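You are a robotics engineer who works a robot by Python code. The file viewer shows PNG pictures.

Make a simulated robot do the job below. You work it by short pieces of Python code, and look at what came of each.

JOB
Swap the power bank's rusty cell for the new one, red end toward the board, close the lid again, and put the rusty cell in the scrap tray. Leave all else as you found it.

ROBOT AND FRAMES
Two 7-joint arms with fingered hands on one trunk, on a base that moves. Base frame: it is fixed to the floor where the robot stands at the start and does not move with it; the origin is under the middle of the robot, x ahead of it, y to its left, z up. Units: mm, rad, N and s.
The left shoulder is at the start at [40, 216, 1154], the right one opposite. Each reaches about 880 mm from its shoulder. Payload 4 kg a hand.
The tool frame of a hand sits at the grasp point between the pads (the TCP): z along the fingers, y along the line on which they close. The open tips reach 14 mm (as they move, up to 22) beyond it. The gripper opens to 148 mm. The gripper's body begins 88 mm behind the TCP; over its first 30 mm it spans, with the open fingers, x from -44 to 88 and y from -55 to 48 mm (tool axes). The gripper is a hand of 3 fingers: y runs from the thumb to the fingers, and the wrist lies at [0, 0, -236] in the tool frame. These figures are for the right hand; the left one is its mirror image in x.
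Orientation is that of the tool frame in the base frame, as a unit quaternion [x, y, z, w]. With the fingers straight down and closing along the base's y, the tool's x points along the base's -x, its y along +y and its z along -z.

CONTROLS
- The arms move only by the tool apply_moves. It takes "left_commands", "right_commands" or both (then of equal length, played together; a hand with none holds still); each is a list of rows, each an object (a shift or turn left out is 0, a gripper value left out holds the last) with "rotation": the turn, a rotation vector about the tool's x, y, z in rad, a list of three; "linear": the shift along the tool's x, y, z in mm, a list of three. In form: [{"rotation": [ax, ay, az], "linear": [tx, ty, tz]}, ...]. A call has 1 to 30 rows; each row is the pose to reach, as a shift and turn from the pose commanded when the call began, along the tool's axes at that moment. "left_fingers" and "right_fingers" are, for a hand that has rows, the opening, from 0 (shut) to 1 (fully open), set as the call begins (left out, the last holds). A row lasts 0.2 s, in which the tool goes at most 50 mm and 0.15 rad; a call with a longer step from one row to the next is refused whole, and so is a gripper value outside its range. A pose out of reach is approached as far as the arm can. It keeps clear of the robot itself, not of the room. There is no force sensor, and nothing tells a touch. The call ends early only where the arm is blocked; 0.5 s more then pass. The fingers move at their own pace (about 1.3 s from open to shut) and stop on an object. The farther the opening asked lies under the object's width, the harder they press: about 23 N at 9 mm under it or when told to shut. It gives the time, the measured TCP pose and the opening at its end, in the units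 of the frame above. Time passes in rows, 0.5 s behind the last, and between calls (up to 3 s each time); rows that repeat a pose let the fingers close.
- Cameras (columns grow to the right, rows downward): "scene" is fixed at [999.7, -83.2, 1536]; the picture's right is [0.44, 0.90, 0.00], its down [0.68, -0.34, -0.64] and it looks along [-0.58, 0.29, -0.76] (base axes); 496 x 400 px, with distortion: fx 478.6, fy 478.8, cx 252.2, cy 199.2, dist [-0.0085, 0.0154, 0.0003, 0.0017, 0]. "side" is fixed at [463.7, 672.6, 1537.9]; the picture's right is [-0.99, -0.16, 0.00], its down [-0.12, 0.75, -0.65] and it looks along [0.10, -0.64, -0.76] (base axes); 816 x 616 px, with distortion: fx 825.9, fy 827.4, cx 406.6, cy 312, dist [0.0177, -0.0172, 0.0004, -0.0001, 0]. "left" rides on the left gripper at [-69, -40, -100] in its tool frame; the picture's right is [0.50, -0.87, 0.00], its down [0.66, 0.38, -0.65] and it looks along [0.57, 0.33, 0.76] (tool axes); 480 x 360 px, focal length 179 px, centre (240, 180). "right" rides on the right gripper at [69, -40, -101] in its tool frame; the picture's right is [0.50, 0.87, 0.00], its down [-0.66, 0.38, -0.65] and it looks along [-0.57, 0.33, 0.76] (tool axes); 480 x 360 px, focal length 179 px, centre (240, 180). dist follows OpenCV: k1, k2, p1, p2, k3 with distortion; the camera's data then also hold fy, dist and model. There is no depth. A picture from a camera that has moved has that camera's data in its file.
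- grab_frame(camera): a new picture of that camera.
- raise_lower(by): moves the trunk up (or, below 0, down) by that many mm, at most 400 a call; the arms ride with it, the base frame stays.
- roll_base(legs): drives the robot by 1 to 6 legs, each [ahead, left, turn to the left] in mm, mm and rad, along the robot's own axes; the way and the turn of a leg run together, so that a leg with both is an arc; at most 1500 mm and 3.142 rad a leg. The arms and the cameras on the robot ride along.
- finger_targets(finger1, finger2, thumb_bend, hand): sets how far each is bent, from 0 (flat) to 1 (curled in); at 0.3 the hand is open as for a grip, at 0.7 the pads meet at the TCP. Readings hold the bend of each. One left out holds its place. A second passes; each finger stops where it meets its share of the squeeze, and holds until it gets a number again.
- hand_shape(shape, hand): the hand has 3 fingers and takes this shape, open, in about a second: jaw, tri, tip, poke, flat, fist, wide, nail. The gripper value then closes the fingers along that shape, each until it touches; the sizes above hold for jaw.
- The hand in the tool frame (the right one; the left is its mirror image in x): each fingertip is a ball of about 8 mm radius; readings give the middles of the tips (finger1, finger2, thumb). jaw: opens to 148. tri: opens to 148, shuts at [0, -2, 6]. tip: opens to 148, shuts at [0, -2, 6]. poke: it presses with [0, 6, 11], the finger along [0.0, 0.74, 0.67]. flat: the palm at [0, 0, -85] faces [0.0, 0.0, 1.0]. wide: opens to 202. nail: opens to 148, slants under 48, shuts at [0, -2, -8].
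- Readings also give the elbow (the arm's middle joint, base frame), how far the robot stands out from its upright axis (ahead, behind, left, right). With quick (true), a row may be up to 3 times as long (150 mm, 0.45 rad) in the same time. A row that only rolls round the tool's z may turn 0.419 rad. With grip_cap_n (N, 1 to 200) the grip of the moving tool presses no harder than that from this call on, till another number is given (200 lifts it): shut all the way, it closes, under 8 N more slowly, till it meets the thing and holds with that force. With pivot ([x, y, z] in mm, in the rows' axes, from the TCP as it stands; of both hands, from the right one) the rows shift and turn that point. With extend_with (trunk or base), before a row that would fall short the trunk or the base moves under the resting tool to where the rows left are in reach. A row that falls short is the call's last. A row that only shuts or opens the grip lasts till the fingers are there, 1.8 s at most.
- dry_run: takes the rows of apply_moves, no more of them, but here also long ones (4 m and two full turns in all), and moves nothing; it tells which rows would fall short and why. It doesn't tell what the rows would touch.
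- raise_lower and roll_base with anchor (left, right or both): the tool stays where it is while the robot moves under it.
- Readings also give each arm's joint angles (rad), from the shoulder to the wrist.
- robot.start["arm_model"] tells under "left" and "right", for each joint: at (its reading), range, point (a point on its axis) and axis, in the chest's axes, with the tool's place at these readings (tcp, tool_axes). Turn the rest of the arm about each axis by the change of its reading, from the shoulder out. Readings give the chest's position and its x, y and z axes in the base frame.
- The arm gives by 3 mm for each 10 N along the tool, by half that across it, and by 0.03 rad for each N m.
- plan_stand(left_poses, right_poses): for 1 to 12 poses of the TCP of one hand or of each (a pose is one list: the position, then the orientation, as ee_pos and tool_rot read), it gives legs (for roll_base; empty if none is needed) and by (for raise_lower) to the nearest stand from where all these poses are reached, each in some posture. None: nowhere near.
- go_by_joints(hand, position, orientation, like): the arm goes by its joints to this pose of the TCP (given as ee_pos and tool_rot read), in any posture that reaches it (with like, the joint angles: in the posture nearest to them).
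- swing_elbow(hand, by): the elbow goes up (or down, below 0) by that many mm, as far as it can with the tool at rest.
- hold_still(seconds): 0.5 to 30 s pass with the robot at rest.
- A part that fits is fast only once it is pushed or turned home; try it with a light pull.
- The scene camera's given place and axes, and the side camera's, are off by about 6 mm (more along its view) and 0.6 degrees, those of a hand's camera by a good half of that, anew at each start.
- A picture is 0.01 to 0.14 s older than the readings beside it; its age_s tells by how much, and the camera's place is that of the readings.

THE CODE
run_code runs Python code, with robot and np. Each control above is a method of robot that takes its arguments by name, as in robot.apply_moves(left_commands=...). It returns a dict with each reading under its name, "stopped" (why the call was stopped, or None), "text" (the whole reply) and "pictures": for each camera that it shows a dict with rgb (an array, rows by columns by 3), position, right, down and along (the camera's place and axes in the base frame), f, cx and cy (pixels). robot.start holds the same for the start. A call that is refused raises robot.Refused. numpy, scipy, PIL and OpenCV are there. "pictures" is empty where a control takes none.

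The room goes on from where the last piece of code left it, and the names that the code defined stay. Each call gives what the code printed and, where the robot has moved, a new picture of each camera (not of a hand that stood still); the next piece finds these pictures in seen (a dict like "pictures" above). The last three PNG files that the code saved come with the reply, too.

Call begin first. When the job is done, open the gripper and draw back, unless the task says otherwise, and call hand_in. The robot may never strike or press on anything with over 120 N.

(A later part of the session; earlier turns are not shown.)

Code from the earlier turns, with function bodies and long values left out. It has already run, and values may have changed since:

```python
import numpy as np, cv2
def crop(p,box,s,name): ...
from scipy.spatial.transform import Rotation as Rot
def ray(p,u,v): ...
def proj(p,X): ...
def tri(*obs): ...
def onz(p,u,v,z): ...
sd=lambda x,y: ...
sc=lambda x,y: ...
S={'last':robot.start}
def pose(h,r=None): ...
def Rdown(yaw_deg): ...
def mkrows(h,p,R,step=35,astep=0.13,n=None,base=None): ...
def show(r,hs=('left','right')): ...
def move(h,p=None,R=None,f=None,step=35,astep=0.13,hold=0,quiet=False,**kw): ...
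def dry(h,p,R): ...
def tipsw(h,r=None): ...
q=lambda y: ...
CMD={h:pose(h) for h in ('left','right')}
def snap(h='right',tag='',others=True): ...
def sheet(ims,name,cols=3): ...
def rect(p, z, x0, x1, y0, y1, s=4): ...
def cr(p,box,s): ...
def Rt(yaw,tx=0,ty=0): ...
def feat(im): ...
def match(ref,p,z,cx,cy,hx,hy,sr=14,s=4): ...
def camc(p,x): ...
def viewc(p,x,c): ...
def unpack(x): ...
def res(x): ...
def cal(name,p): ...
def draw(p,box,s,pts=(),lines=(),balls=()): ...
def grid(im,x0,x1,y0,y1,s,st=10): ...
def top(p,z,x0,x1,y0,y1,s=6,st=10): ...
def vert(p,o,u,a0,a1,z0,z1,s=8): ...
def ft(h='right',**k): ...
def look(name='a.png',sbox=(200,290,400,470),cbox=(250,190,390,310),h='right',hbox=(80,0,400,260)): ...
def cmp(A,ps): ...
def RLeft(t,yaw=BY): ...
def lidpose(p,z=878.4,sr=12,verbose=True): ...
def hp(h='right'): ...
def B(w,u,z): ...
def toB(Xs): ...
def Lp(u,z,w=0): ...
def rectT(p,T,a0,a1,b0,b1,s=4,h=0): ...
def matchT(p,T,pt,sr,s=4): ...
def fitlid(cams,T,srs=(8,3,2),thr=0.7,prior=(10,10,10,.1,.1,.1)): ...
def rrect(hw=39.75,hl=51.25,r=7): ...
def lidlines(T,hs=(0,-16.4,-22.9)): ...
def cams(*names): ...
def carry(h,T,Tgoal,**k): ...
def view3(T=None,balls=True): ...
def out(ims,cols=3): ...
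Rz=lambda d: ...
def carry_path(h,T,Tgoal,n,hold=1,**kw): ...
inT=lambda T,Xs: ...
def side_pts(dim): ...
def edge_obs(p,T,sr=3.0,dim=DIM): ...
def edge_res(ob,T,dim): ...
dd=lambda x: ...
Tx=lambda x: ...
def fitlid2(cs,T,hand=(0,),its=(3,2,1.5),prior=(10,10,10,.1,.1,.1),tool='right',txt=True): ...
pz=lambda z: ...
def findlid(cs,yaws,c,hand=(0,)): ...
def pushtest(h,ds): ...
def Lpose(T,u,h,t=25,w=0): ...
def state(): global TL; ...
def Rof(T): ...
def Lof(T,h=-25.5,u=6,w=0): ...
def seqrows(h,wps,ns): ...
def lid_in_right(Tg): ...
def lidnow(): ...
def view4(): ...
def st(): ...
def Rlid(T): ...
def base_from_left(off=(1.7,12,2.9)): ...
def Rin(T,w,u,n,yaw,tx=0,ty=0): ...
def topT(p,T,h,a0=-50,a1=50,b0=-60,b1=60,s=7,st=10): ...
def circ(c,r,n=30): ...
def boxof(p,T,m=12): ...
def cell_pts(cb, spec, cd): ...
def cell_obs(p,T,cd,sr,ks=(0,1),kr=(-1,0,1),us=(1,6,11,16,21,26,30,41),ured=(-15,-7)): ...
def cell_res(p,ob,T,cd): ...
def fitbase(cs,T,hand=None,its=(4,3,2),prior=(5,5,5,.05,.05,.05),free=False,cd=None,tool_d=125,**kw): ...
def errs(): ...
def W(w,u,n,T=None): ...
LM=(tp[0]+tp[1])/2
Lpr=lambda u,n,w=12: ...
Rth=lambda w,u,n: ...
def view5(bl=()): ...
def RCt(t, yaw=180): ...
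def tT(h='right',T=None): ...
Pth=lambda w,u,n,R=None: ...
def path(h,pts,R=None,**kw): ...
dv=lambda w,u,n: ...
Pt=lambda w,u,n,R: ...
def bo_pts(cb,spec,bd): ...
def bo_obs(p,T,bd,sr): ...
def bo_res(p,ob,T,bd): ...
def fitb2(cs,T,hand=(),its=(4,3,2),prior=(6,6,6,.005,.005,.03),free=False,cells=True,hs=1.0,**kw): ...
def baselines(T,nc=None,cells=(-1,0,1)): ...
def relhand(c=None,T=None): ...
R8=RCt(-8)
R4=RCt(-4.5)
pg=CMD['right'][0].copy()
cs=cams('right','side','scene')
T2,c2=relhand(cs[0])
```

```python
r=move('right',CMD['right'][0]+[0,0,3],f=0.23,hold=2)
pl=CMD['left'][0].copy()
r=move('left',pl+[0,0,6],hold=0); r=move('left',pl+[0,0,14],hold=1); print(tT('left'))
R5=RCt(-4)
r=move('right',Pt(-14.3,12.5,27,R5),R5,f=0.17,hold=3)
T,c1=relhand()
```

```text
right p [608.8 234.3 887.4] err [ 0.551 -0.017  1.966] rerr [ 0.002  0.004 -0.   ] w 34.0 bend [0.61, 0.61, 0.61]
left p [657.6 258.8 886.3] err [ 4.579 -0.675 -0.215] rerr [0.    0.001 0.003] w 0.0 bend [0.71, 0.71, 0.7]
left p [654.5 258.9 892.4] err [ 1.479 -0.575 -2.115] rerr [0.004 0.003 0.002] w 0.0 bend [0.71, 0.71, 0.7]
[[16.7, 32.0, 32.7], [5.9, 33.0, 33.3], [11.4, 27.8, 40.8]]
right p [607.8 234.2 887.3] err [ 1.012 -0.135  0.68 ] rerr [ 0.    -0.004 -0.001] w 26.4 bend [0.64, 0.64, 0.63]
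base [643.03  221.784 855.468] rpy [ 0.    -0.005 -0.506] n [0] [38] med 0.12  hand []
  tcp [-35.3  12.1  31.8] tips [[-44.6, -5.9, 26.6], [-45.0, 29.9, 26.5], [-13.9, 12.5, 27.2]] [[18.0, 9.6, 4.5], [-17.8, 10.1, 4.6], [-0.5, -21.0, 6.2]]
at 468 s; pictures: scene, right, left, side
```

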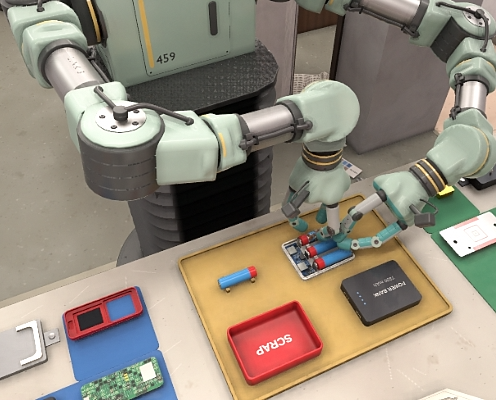

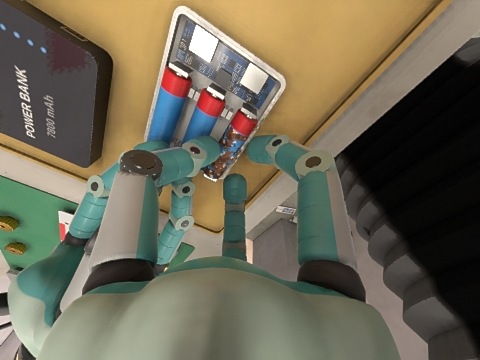

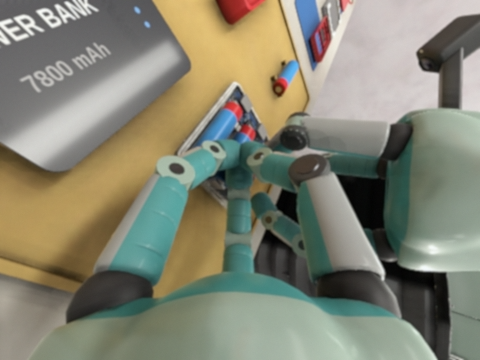

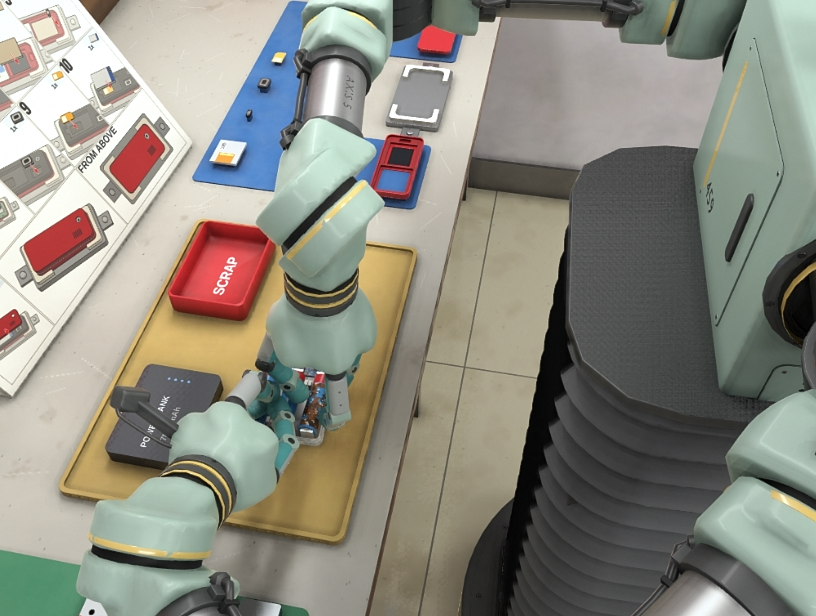

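```python
TBS=(np.array([642.7,221.5,855.2]),Rz(-0.5))
R5=RCt(-5)
r=move('right',Pt(-14.0,12.5,21,R5),R5,hold=0)
r=move('right',Pt(-14.0,12.5,17.3,R5),R5,hold=1)
T,c1=relhand()
r=move('right',f=0,hold=4); print(tT())
T,c1=relhand()
pg=CMD['right'][0].copy()
r=path('right',[pg+dv(*d) for d in [(0,0,2),(0,0,4),(0,0,6),(0,0,6)]])
print(tT())
cs=cams('right','side','scene')
T2,c2=relhand(cs[0])
out([draw(c1,(160,60,320,210),6,lines=baselines(T)),draw(c2,(160,60,320,210),6,lines=baselines(T2)),draw(cs[1],(280,360,370,450),10,lines=baselines(TBS)),draw(cs[2],(280,210,345,270),14,lines=baselines(TBS))],2)
```

```text
right p [608.7 234.8 881.2] err [1.333 0.491 0.853] rerr [-0.004  0.007 -0.004] w 26.3 bend [0.64, 0.64, 0.63]
right p [608.4 234.  879.7] err [ 1.033 -0.309  3.053] rerr [-0.002  0.005 -0.004] w 26.4 bend [0.64, 0.64, 0.63]
base [643.152 221.712 854.739] rpy [ 0.019 -0.004 -0.435] n [0] [36] med 0.12  hand []
  tcp [-34.8  12.   25. ] tips [[-44.1, -5.9, 19.7], [-44.4, 29.9, 19.5], [-13.6, 11.8, 21.0]] [[18.0, 9.6, 4.5], [-17.8, 10.1, 4.6], [0.1, -20.8, 5.7]]
right p [609.7 235.  878.7] err [2.333 0.691 2.053] rerr [-0.002  0.005 -0.004] w 12.6 bend [0.69, 0.7, 0.63]
[[-39.1, 5.5, 16.4], [-37.6, 19.7, 17.0], [-11.9, 13.0, 19.5]]
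base [642.984 220.857 855.174] rpy [ 0.021 -0.004 -0.466] n [0] [33] med 0.12  hand []
  tcp [-33.4  13.9  23.5] tips [[-39.4, 6.2, 16.4], [-37.8, 20.4, 17.0], [-12.2, 13.7, 19.5]] [[7.7, 6.5, 6.6], [-6.5, 5.0, 6.1], [0.1, -20.8, 5.7]]
right p [608.6 235.3 881.9] err [ 1.233  0.991 -0.747] rerr [-0.002  0.008 -0.004] w 12.0 bend [0.7, 0.7, 0.63]
[[-38.4, 8.3, 20.6], [-38.7, 20.0, 20.2], [-14.5, 13.4, 23.3]]
base [643.638 220.958 856.423] rpy [-0.025  0.004 -0.23 ] n [0] [34] med 0.14  hand []
  tcp [-35.1  14.2  25.5] tips [[-39.3, 9.0, 19.3], [-39.5, 20.7, 19.0], [-15.4, 14.0, 22.0]] [[5.2, 4.6, 5.8], [-6.5, 5.0, 6.1], [0.0, -19.4, 5.0]]
at 473 s; pictures: scene, right, side, v50.png
```

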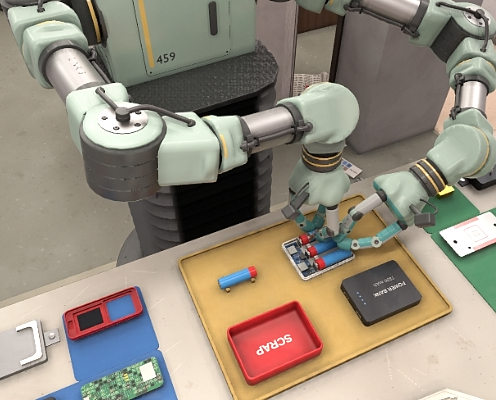

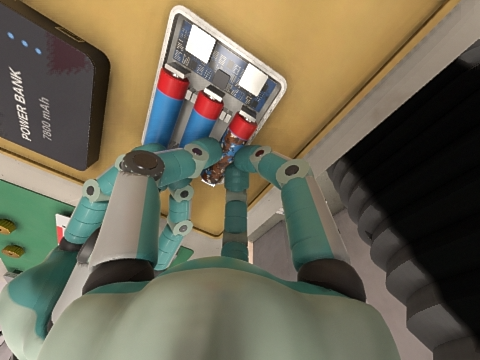

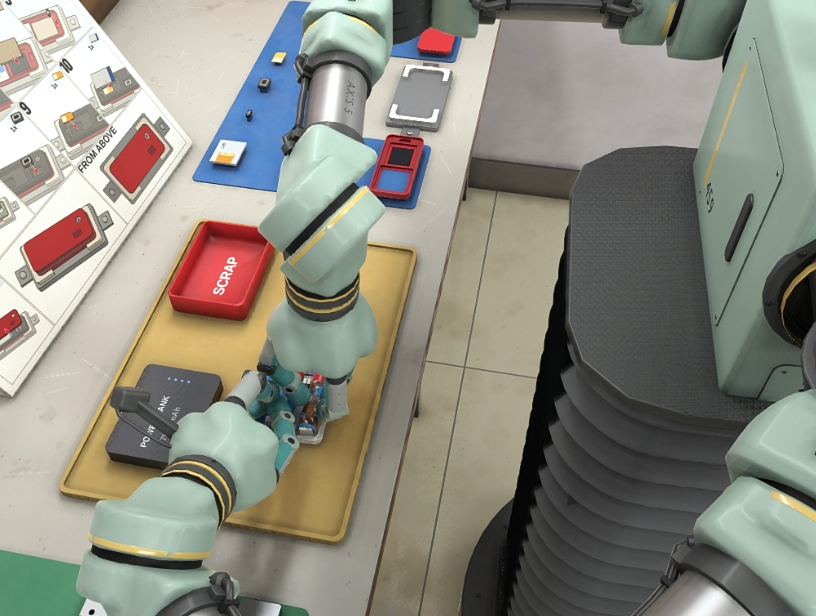

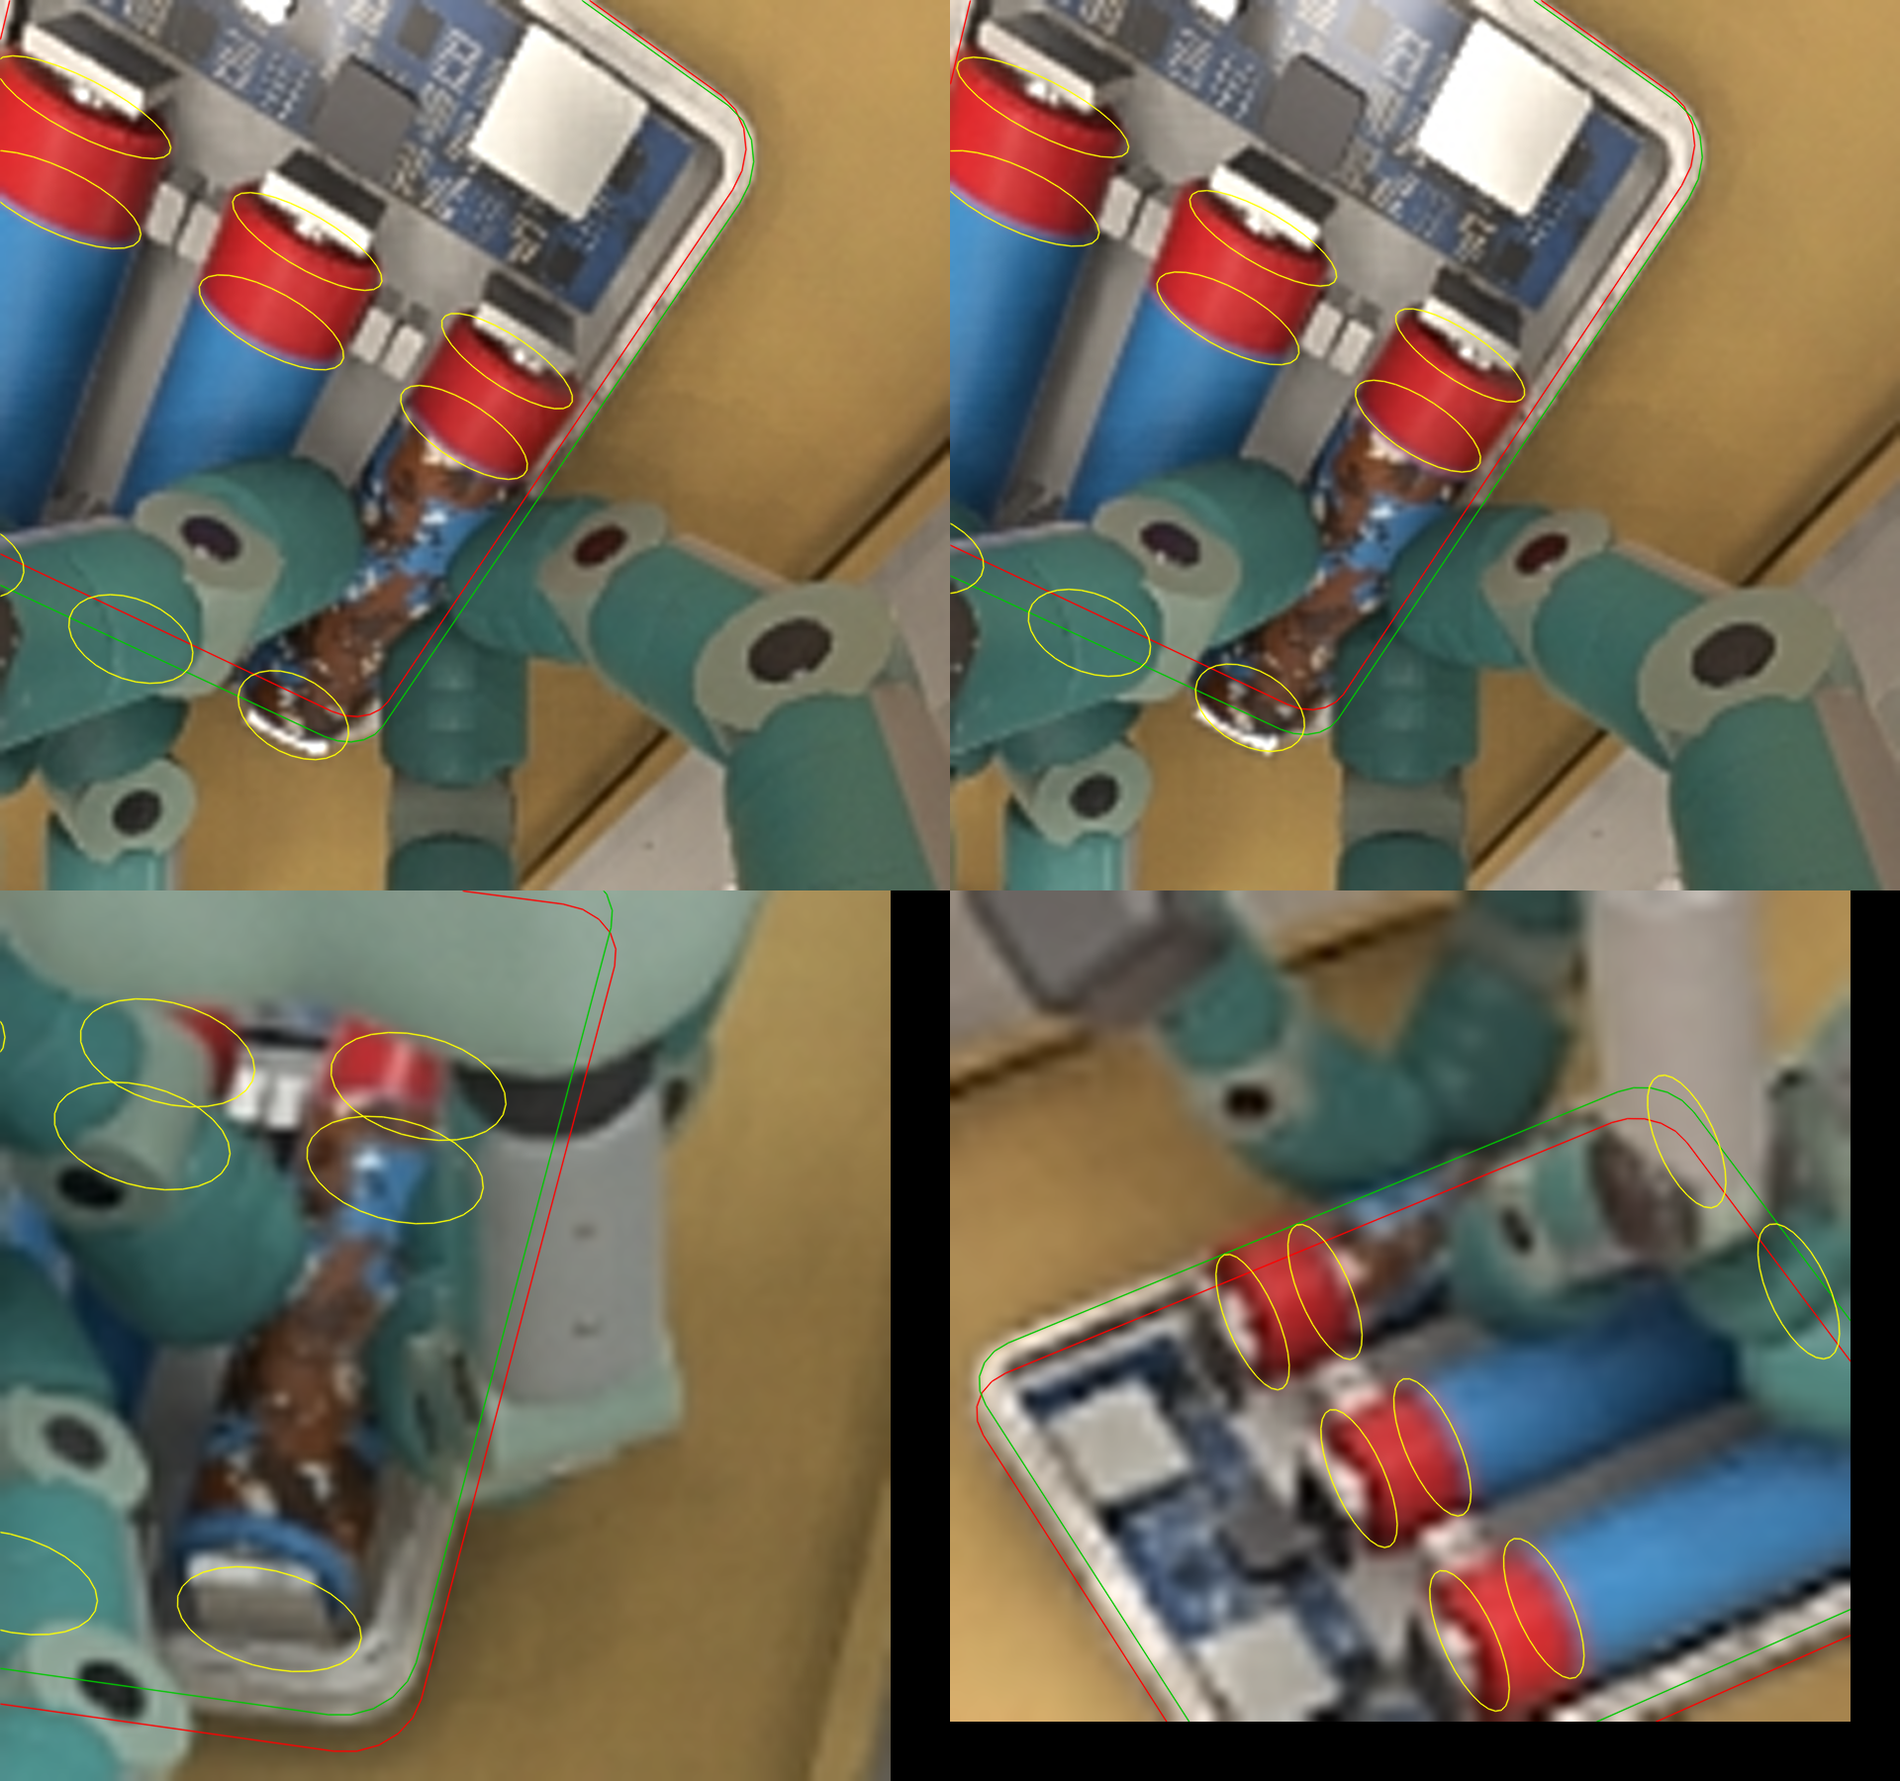

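```python
r=path('right',[pg+dv(*d) for d in [(0,0,4),(0,0,2.5),(0,0,1.5),(0,0,1.5)]])
r=move('right',f=0.2,hold=2)
r=move('right',pg+[0,0,15],hold=0)
r=move('right',pg+[-5,-50,60],hold=0)
r=robot.hand_shape(shape='poke',hand='right'); S['last']=r; print(r['right_fingertips'],r['right_bend'])
print(LM)
def Rpk(back,yaw,outw=0,T=None):
    T=T or TBS
    return T[1]*Rz(yaw)*Rot.from_euler('y',-outw,degrees=True)*Rot.from_euler('x',back,degrees=True)*Rdown(90)
RP=Rpk(22,-18); print(RP.as_matrix())
print(dry('right',W(-26,-60,60,TBS),RP))
```

```text
right p [608.1 234.1 879.3] err [ 0.733 -0.209  1.153] rerr [-0.002  0.008 -0.004] w 12.0 bend [0.7, 0.7, 0.63]
right p [608.4 234.1 879.6] err [ 1.033 -0.209  1.453] rerr [-0.004  0.007 -0.004] w 36.5 bend [0.62, 0.62, 0.58]
right p [607.5 234.6 893. ] err [0.133 0.291 1.353] rerr [-0.004  0.007 -0.007] w 32.0 bend [0.62, 0.62, 0.61]
right p [601.6 184.5 937.1] err [-0.767  0.191  0.453] rerr [-0.004  0.007 -0.004] w 28.2 bend [0.62, 0.62, 0.63]
[[16.2, 8.7, -31.5], [-14.4, 7.4, -30.8], [-0.8, 2.0, 5.2]] [0.78, 0.78, 0.91]
[0.3  3.25 5.8 ]
[[-0.948  0.294  0.119]
 [ 0.317  0.879  0.355]
 [ 0.     0.375 -0.927]]
every row is in reach
right fingertips at the last pose, as now bent (base frame): [[600.0, 163.0, 948.0], [629.0, 153.0, 948.0], [618.0, 165.0, 912.0]]
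None
at 479 s; pictures: scene, right, side
```

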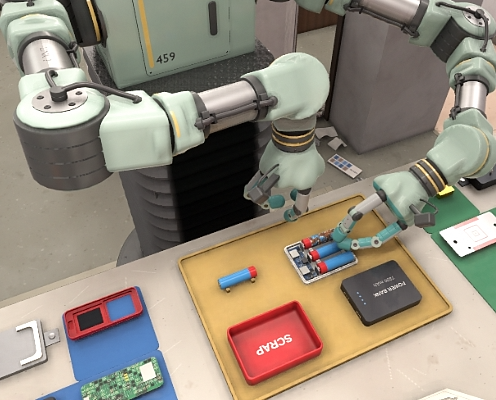

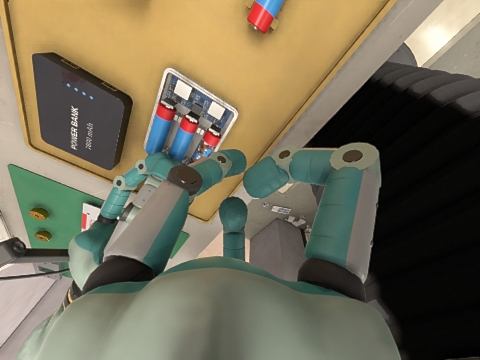

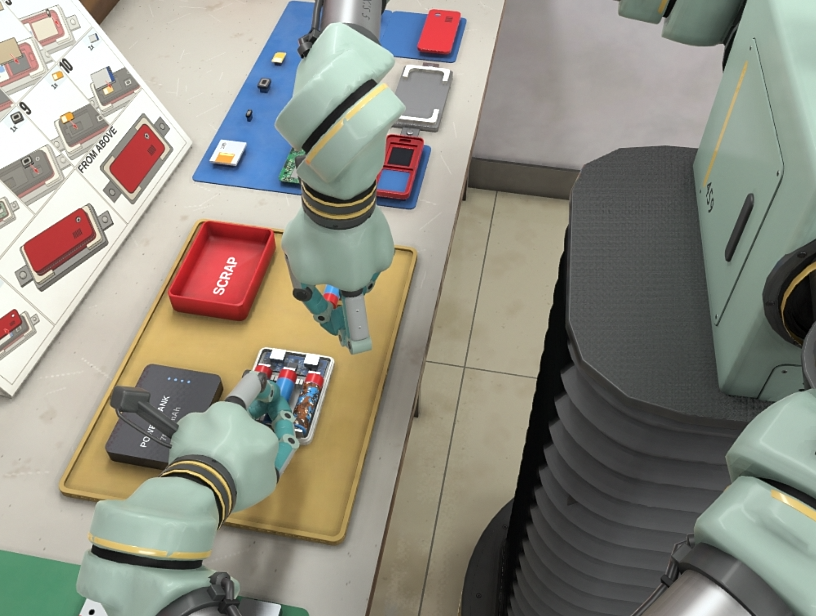

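```python
PK=np.array([-0.3,1.5,5.5])
Pk=lambda w,u,n,R=None:W(w,u,n,TBS)-(R or RP).apply(PK)
r=move('right',Pk(-28,-62,65),RP,hold=1); print(r['text'])
cs=cams('right','side','scene')
T,cc=fitb2(cs,TBS,hand=(0,),cells=False,prior=(6,6,.5,.002,.002,.05))
T2,c2=relhand(cs[0],T)
out([draw(cs[0],(160,60,340,240),5,lines=baselines(T2)),draw(cs[1],(240,330,370,460),7,lines=baselines(T)),draw(cs[2],(270,190,370,290),9,lines=baselines(T))],2)
```

```text
right p [613.3 155.3 925.5] err [ 0.52  -1.269  0.762] rerr [ 0.004  0.003 -0.004] w 0.1 bend [0.78, 0.78, 0.91]
time_s: 483.0
left_ee_pos: [654.6, 258.8, 892.5]
left_tool_rot: [0.025, 0.866, -0.499, -0.015]
left_grip_width: 0.0
left_shape: tri
left_bend: [0.71, 0.71, 0.7]
left_fingertips: [[-5.2, 1.2, 7.0], [5.6, 1.0, 6.3], [-0.1, -8.0, 6.7]]
left_joint angles: [1.176, 0.909, -1.419, 1.691, -1.115, 1.035, -1.567]
left_elbow: [449.6, 634.7, 1059.8]
right_ee_pos: [613.3, 155.3, 925.5]
right_tool_rot: [0.16, 0.968, 0.19, 0.029]
right_grip_width: 0.1
right_shape: poke
right_bend: [0.78, 0.78, 0.91]
right_fingertips: [[16.2, 10.0, -32.7], [-15.8, 9.8, -31.9], [-0.9, 0.0, 6.3]]
right_joint angles: [1.278, 0.422, -1.21, 2.061, -2.414, 1.857, 2.859]
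right_elbow: [551.8, -194.8, 1059.1]
right joints allow a turn about the tool's z of: [0.524, -6.283]
trunk travel left (down, up): [-325.0, 181.0]
robot x, y, heading: [178.2, 151.8, 0.001]
stands out: [578.0, 276.0, 559.0, 408.0]
chest position: [182.3, 148.4, 1148.9]
chest axes: [[1.0, 0.0004, -0.0045], [-0.0004, 1.0, -0.0009], [0.0045, 0.0009, 1.0]]
base [650.768 221.696 856.854] rpy [-0.015 -0.053 -1.563] n [0, 0, 0] [8, 14, 32] med 0.28  hand [[-1.3, -0.1, 0.5]]
base [651.981 220.818 856.613] rpy [-0.015 -0.054 -1.525] n [0] [4] med 0.01  hand []
  tcp [-36.9 -66.5  68.9] tips [[-53.1, -64.7, 103.1], [-22.5, -74.1, 102.1], [-35.3, -64.5, 63.1]] [[16.2, 10.0, -32.7], [-15.8, 9.8, -31.9], [-0.9, 0.0, 6.3]]
at 483 s; pictures: scene, right, side, v51.png
```

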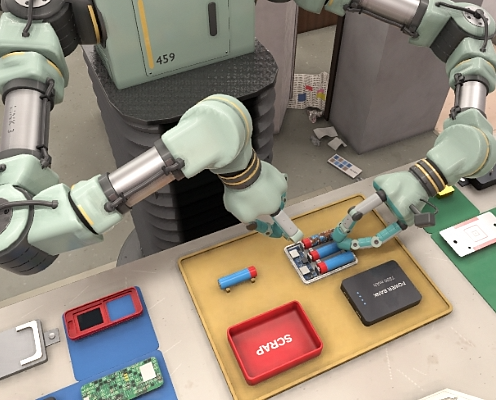

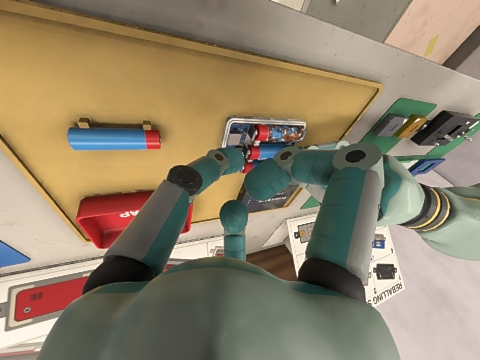

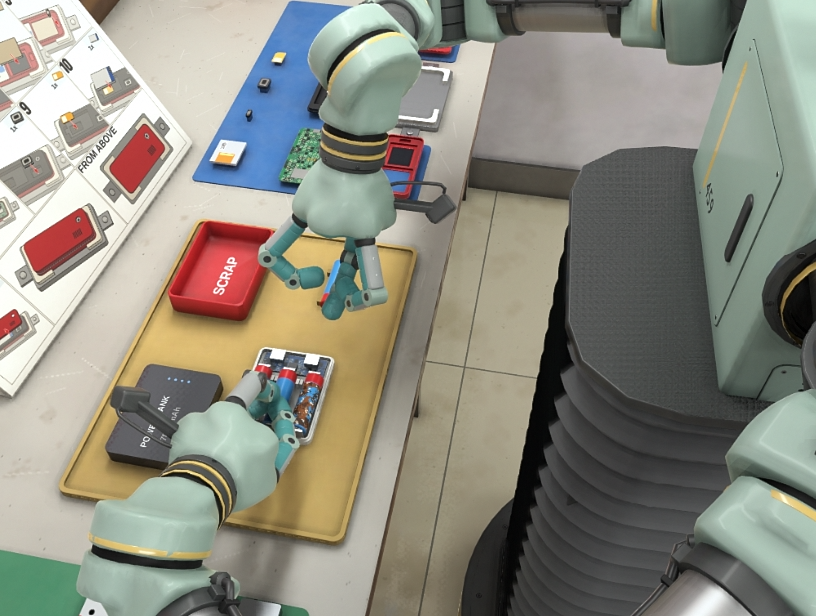

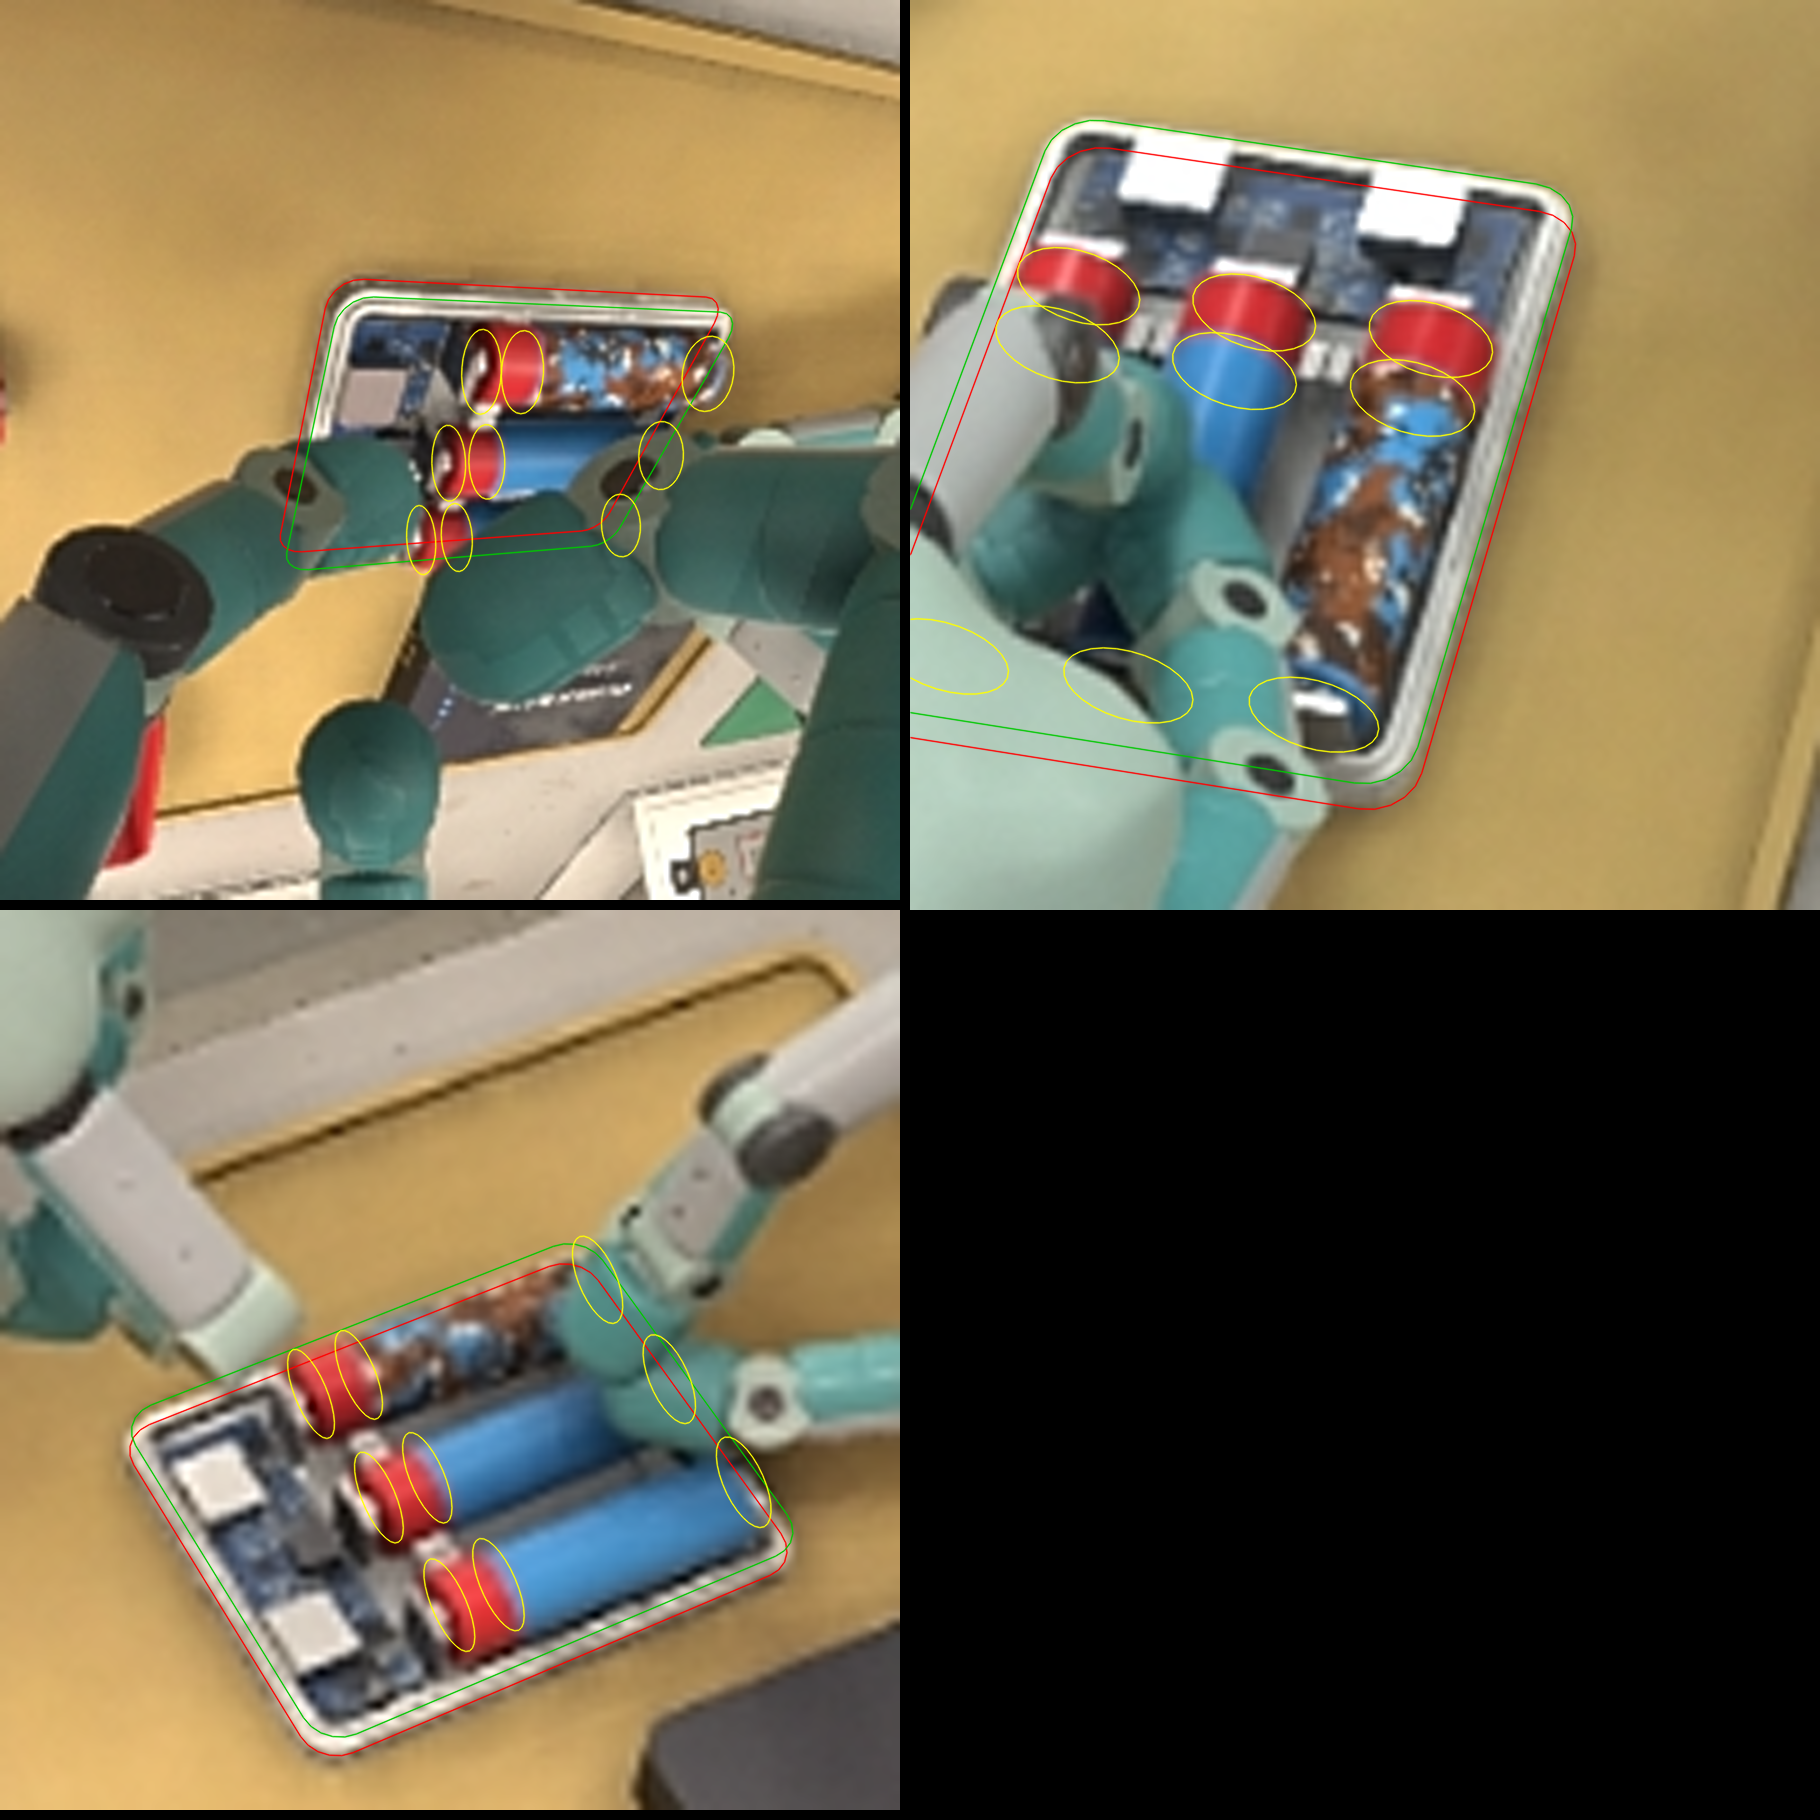

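```python
TBS=(np.array([650.9,221.6,855.3]),Rz(-1.55))
RLp2=TBS[1]*RLeft(30,0)
Lp=lambda w,u,n:W(w,u,n,TBS)-RLp2.apply(LM)
r=move('left',Lp(10.5,18,36),RLp2,hold=0); print(tT('left'))
r=move('left',Lp(10.5,18,28),RLp2,hold=1); print(tT('left'))
r=move('left',Lp(10.0,18.5,23),RLp2,hold=0); print(tT('left'))
r=move('left',Lp(9.5,19,19.5),RLp2,hold=1); print(tT('left'))
RP=Rpk(22,-18)
r=move('right',Pk(-27,-40,38),RP,hold=1); print(tT(),r['right_fingertips'])
cs=cams('right','side','scene')
T,cc=fitb2(cs,TBS,hand=(0,),cells=False,prior=(6,6,.5,.002,.002,.05))
out([draw(cs[0],(200,70,340,200),7),draw(cs[1],(220,300,370,460),6,lines=baselines(T)),draw(cs[2],(250,170,370,290),8,lines=baselines(T))],2)
```

```text
left p [664.6 242.9 895.9] err [ 2.325  0.202 -1.115] rerr [ 0.005  0.006 -0.002] w 0.0 bend [0.71, 0.71, 0.7]
[[18.3, 16.2, 36.0], [7.5, 16.7, 36.6], [13.2, 11.8, 44.1]]
left p [664.4 243.5 888.2] err [ 2.125  0.802 -0.815] rerr [-0.     0.002 -0.002] w 0.0 bend [0.71, 0.71, 0.7]
[[18.1, 16.8, 28.4], [7.3, 17.3, 28.9], [13.0, 12.5, 36.5]]
left p [664.9 242.5 885.3] err [ 3.111 -0.711  1.285] rerr [-0.003  0.    -0.001] w 0.0 bend [0.71, 0.71, 0.7]
[[18.6, 15.8, 25.5], [7.8, 16.3, 26.0], [13.5, 11.5, 33.6]]
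left p [663.8 243.1 885.2] err [ 2.498 -0.625  4.685] rerr [-0.003 -0.003  0.001] w 0.0 bend [0.71, 0.71, 0.7]
[[16.7, 16.6, 27.4], [7.5, 16.1, 25.9], [12.4, 12.0, 33.5]]
right p [621.1 178.8 900.2] err [-0.29  -0.393  2.362] rerr [ 0.001  0.003 -0.002] w 0.1 bend [0.78, 0.78, 0.91]
[[-44.8, -41.4, 79.0], [-14.4, -51.2, 78.1], [-27.1, -41.6, 39.1]] [[16.2, 10.0, -32.7], [-15.8, 9.8, -31.9], [-0.9, 0.0, 6.3]]
base [650.677 221.539 856.662] rpy [-0.004 -0.023 -1.496] n [0, 0, 0] [15, 18, 31] med 0.35  hand [[-1.5, -0.1, 2.2]]
at 486 s; pictures: scene, right, left, side, v52.png
```

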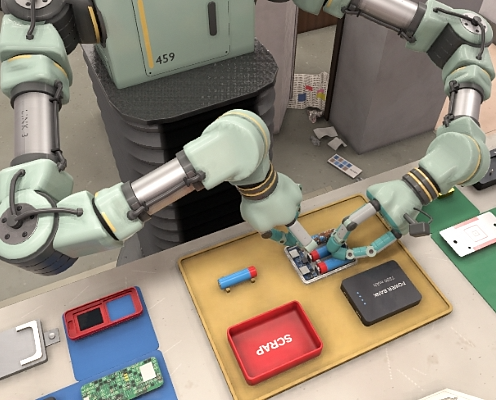

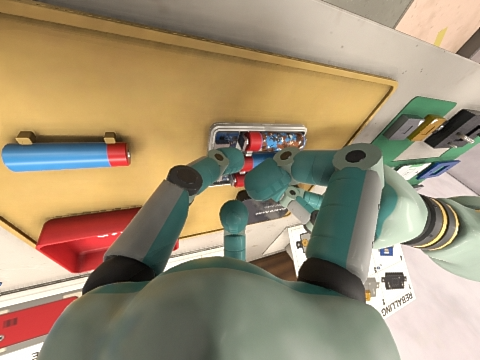

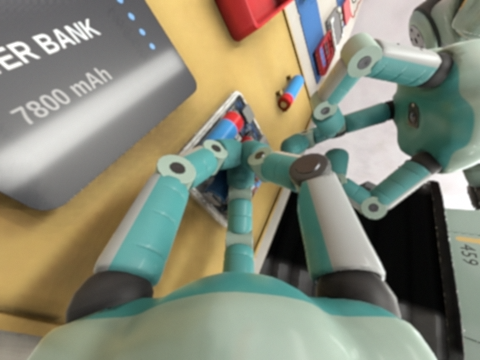

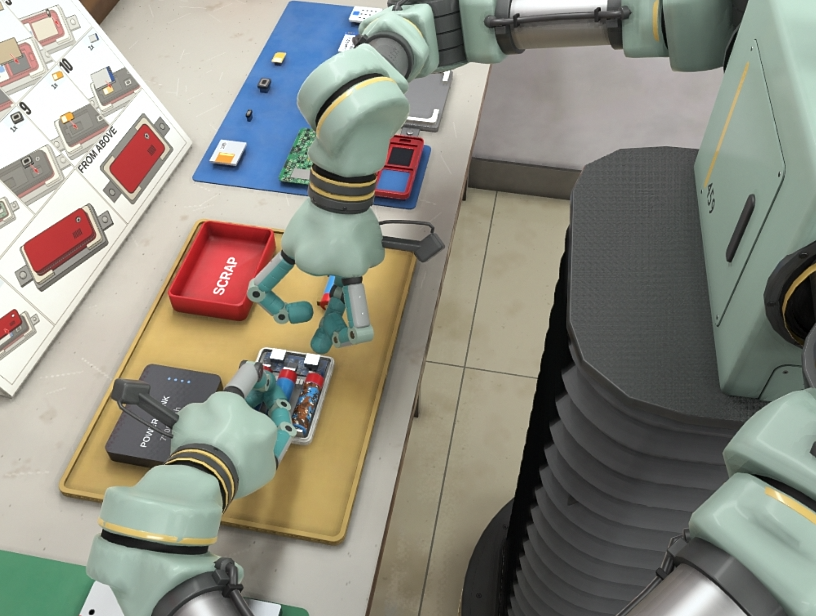

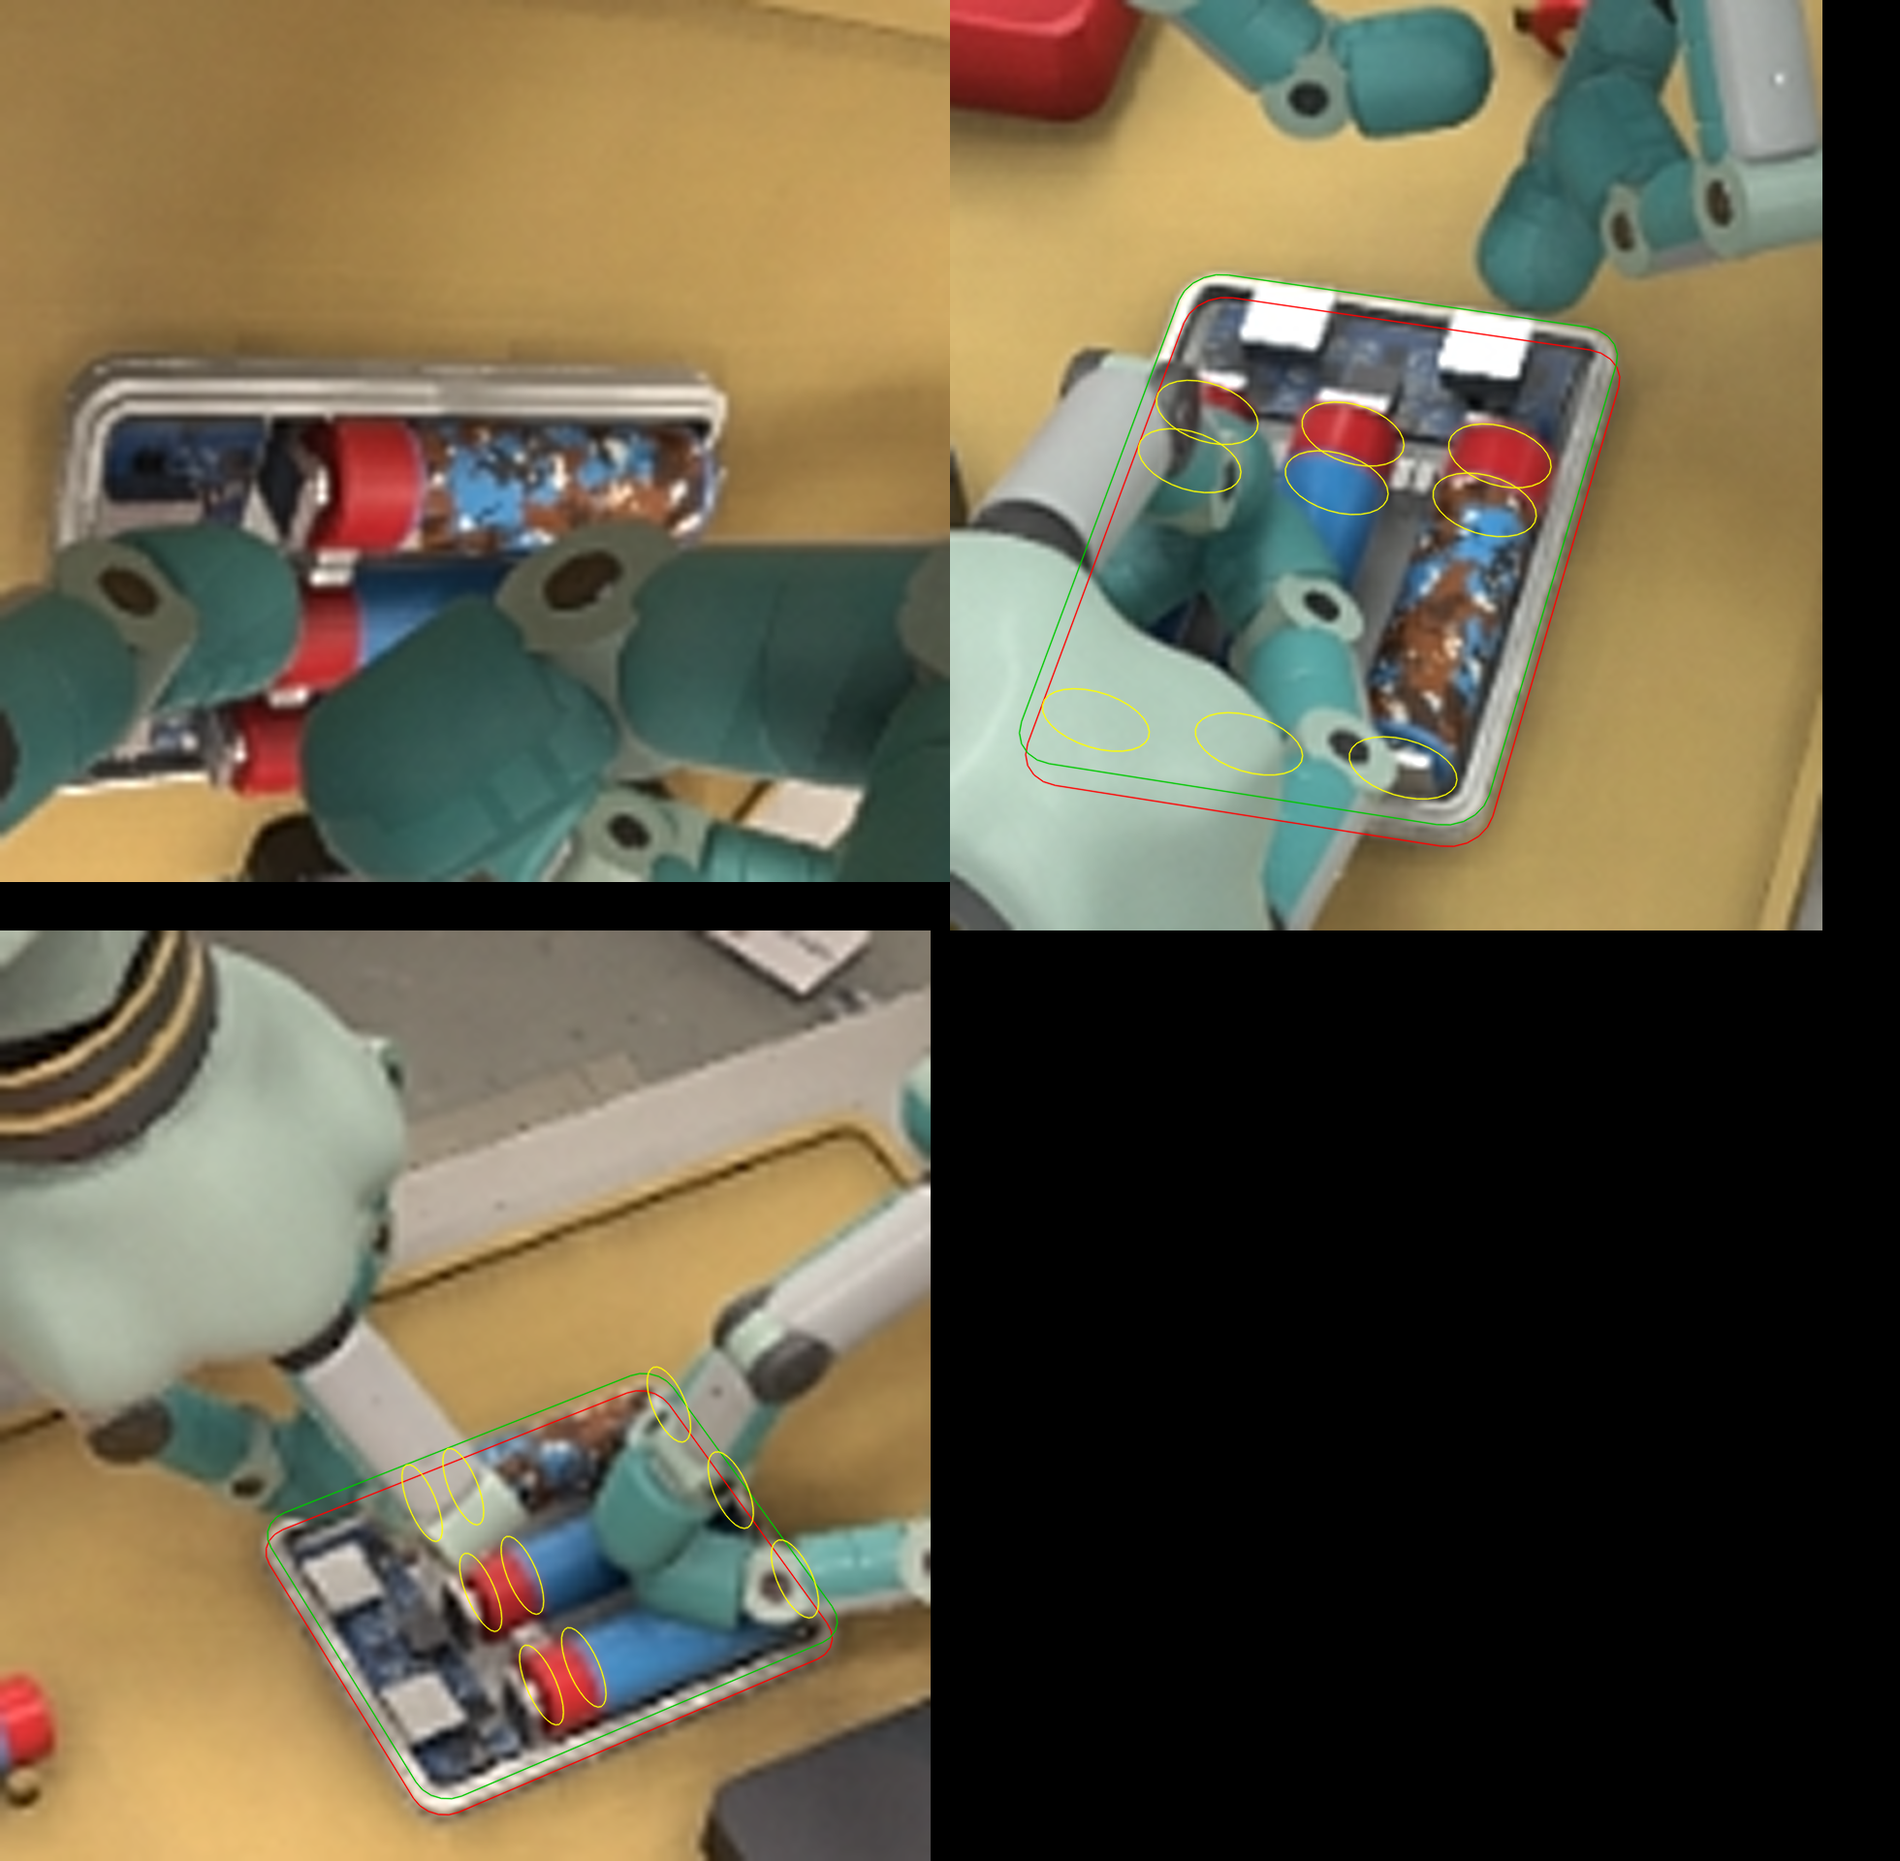

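```python
RP=Rpk(12,-10)
r=move('right',Pk(-27,-44,36),RP,hold=1); print(tT(),r['right_fingertips'])
c=cams('right')[0]
T,_=fitb2([c],TBS,cells=True,prior=(3,3,2,.002,.002,.01),ks=(0,),kr=(-1,0))
print(inT(T,c['position']), tT('right',T))
def plate(T,w,u0,u1,top,hw=6,col=(0,255,255)):
    P=np.array([[w-hw,u0,top],[w+hw,u0,top],[w+hw,u1,top],[w-hw,u1,top],[w-hw,u0,top]]); return (T[0]+T[1].apply(P),col)
L=baselines(T)+[plate(T,-26,-22,-20,16)]
out([draw(c,(215,100,285,170),13),draw(c,(215,100,285,170),13,lines=L,balls=[(tipsw('right')[2],8.3,(255,0,255))]),
     draw(c2,(215,95,275,155),15),draw(c2,(215,95,275,155),15,lines=baselines(S.get('T473',T2))[:0]+[])],2)
```

```text
right p [621.7 175.7 898.1] err [-0.203 -0.149  1.732] rerr [-0.002 -0.001  0.   ] w 0.1 bend [0.78, 0.78, 0.91]
[[-43.4, -40.9, 76.8], [-11.9, -46.4, 76.1], [-26.8, -45.6, 36.6]] [[16.2, 10.0, -32.7], [-15.8, 9.8, -31.9], [-0.9, 0.0, 6.3]]
base [651.809 219.565 856.191] rpy [-0.007 -0.032 -1.137] n [7] [10] med 0.3  hand []
[-110.6  -88.8  142.2] [[-44.6, -38.5, 76.0], [-13.1, -44.3, 75.2], [-28.1, -43.3, 35.8]]
at 488 s; pictures: scene, right, side, v53.png
```

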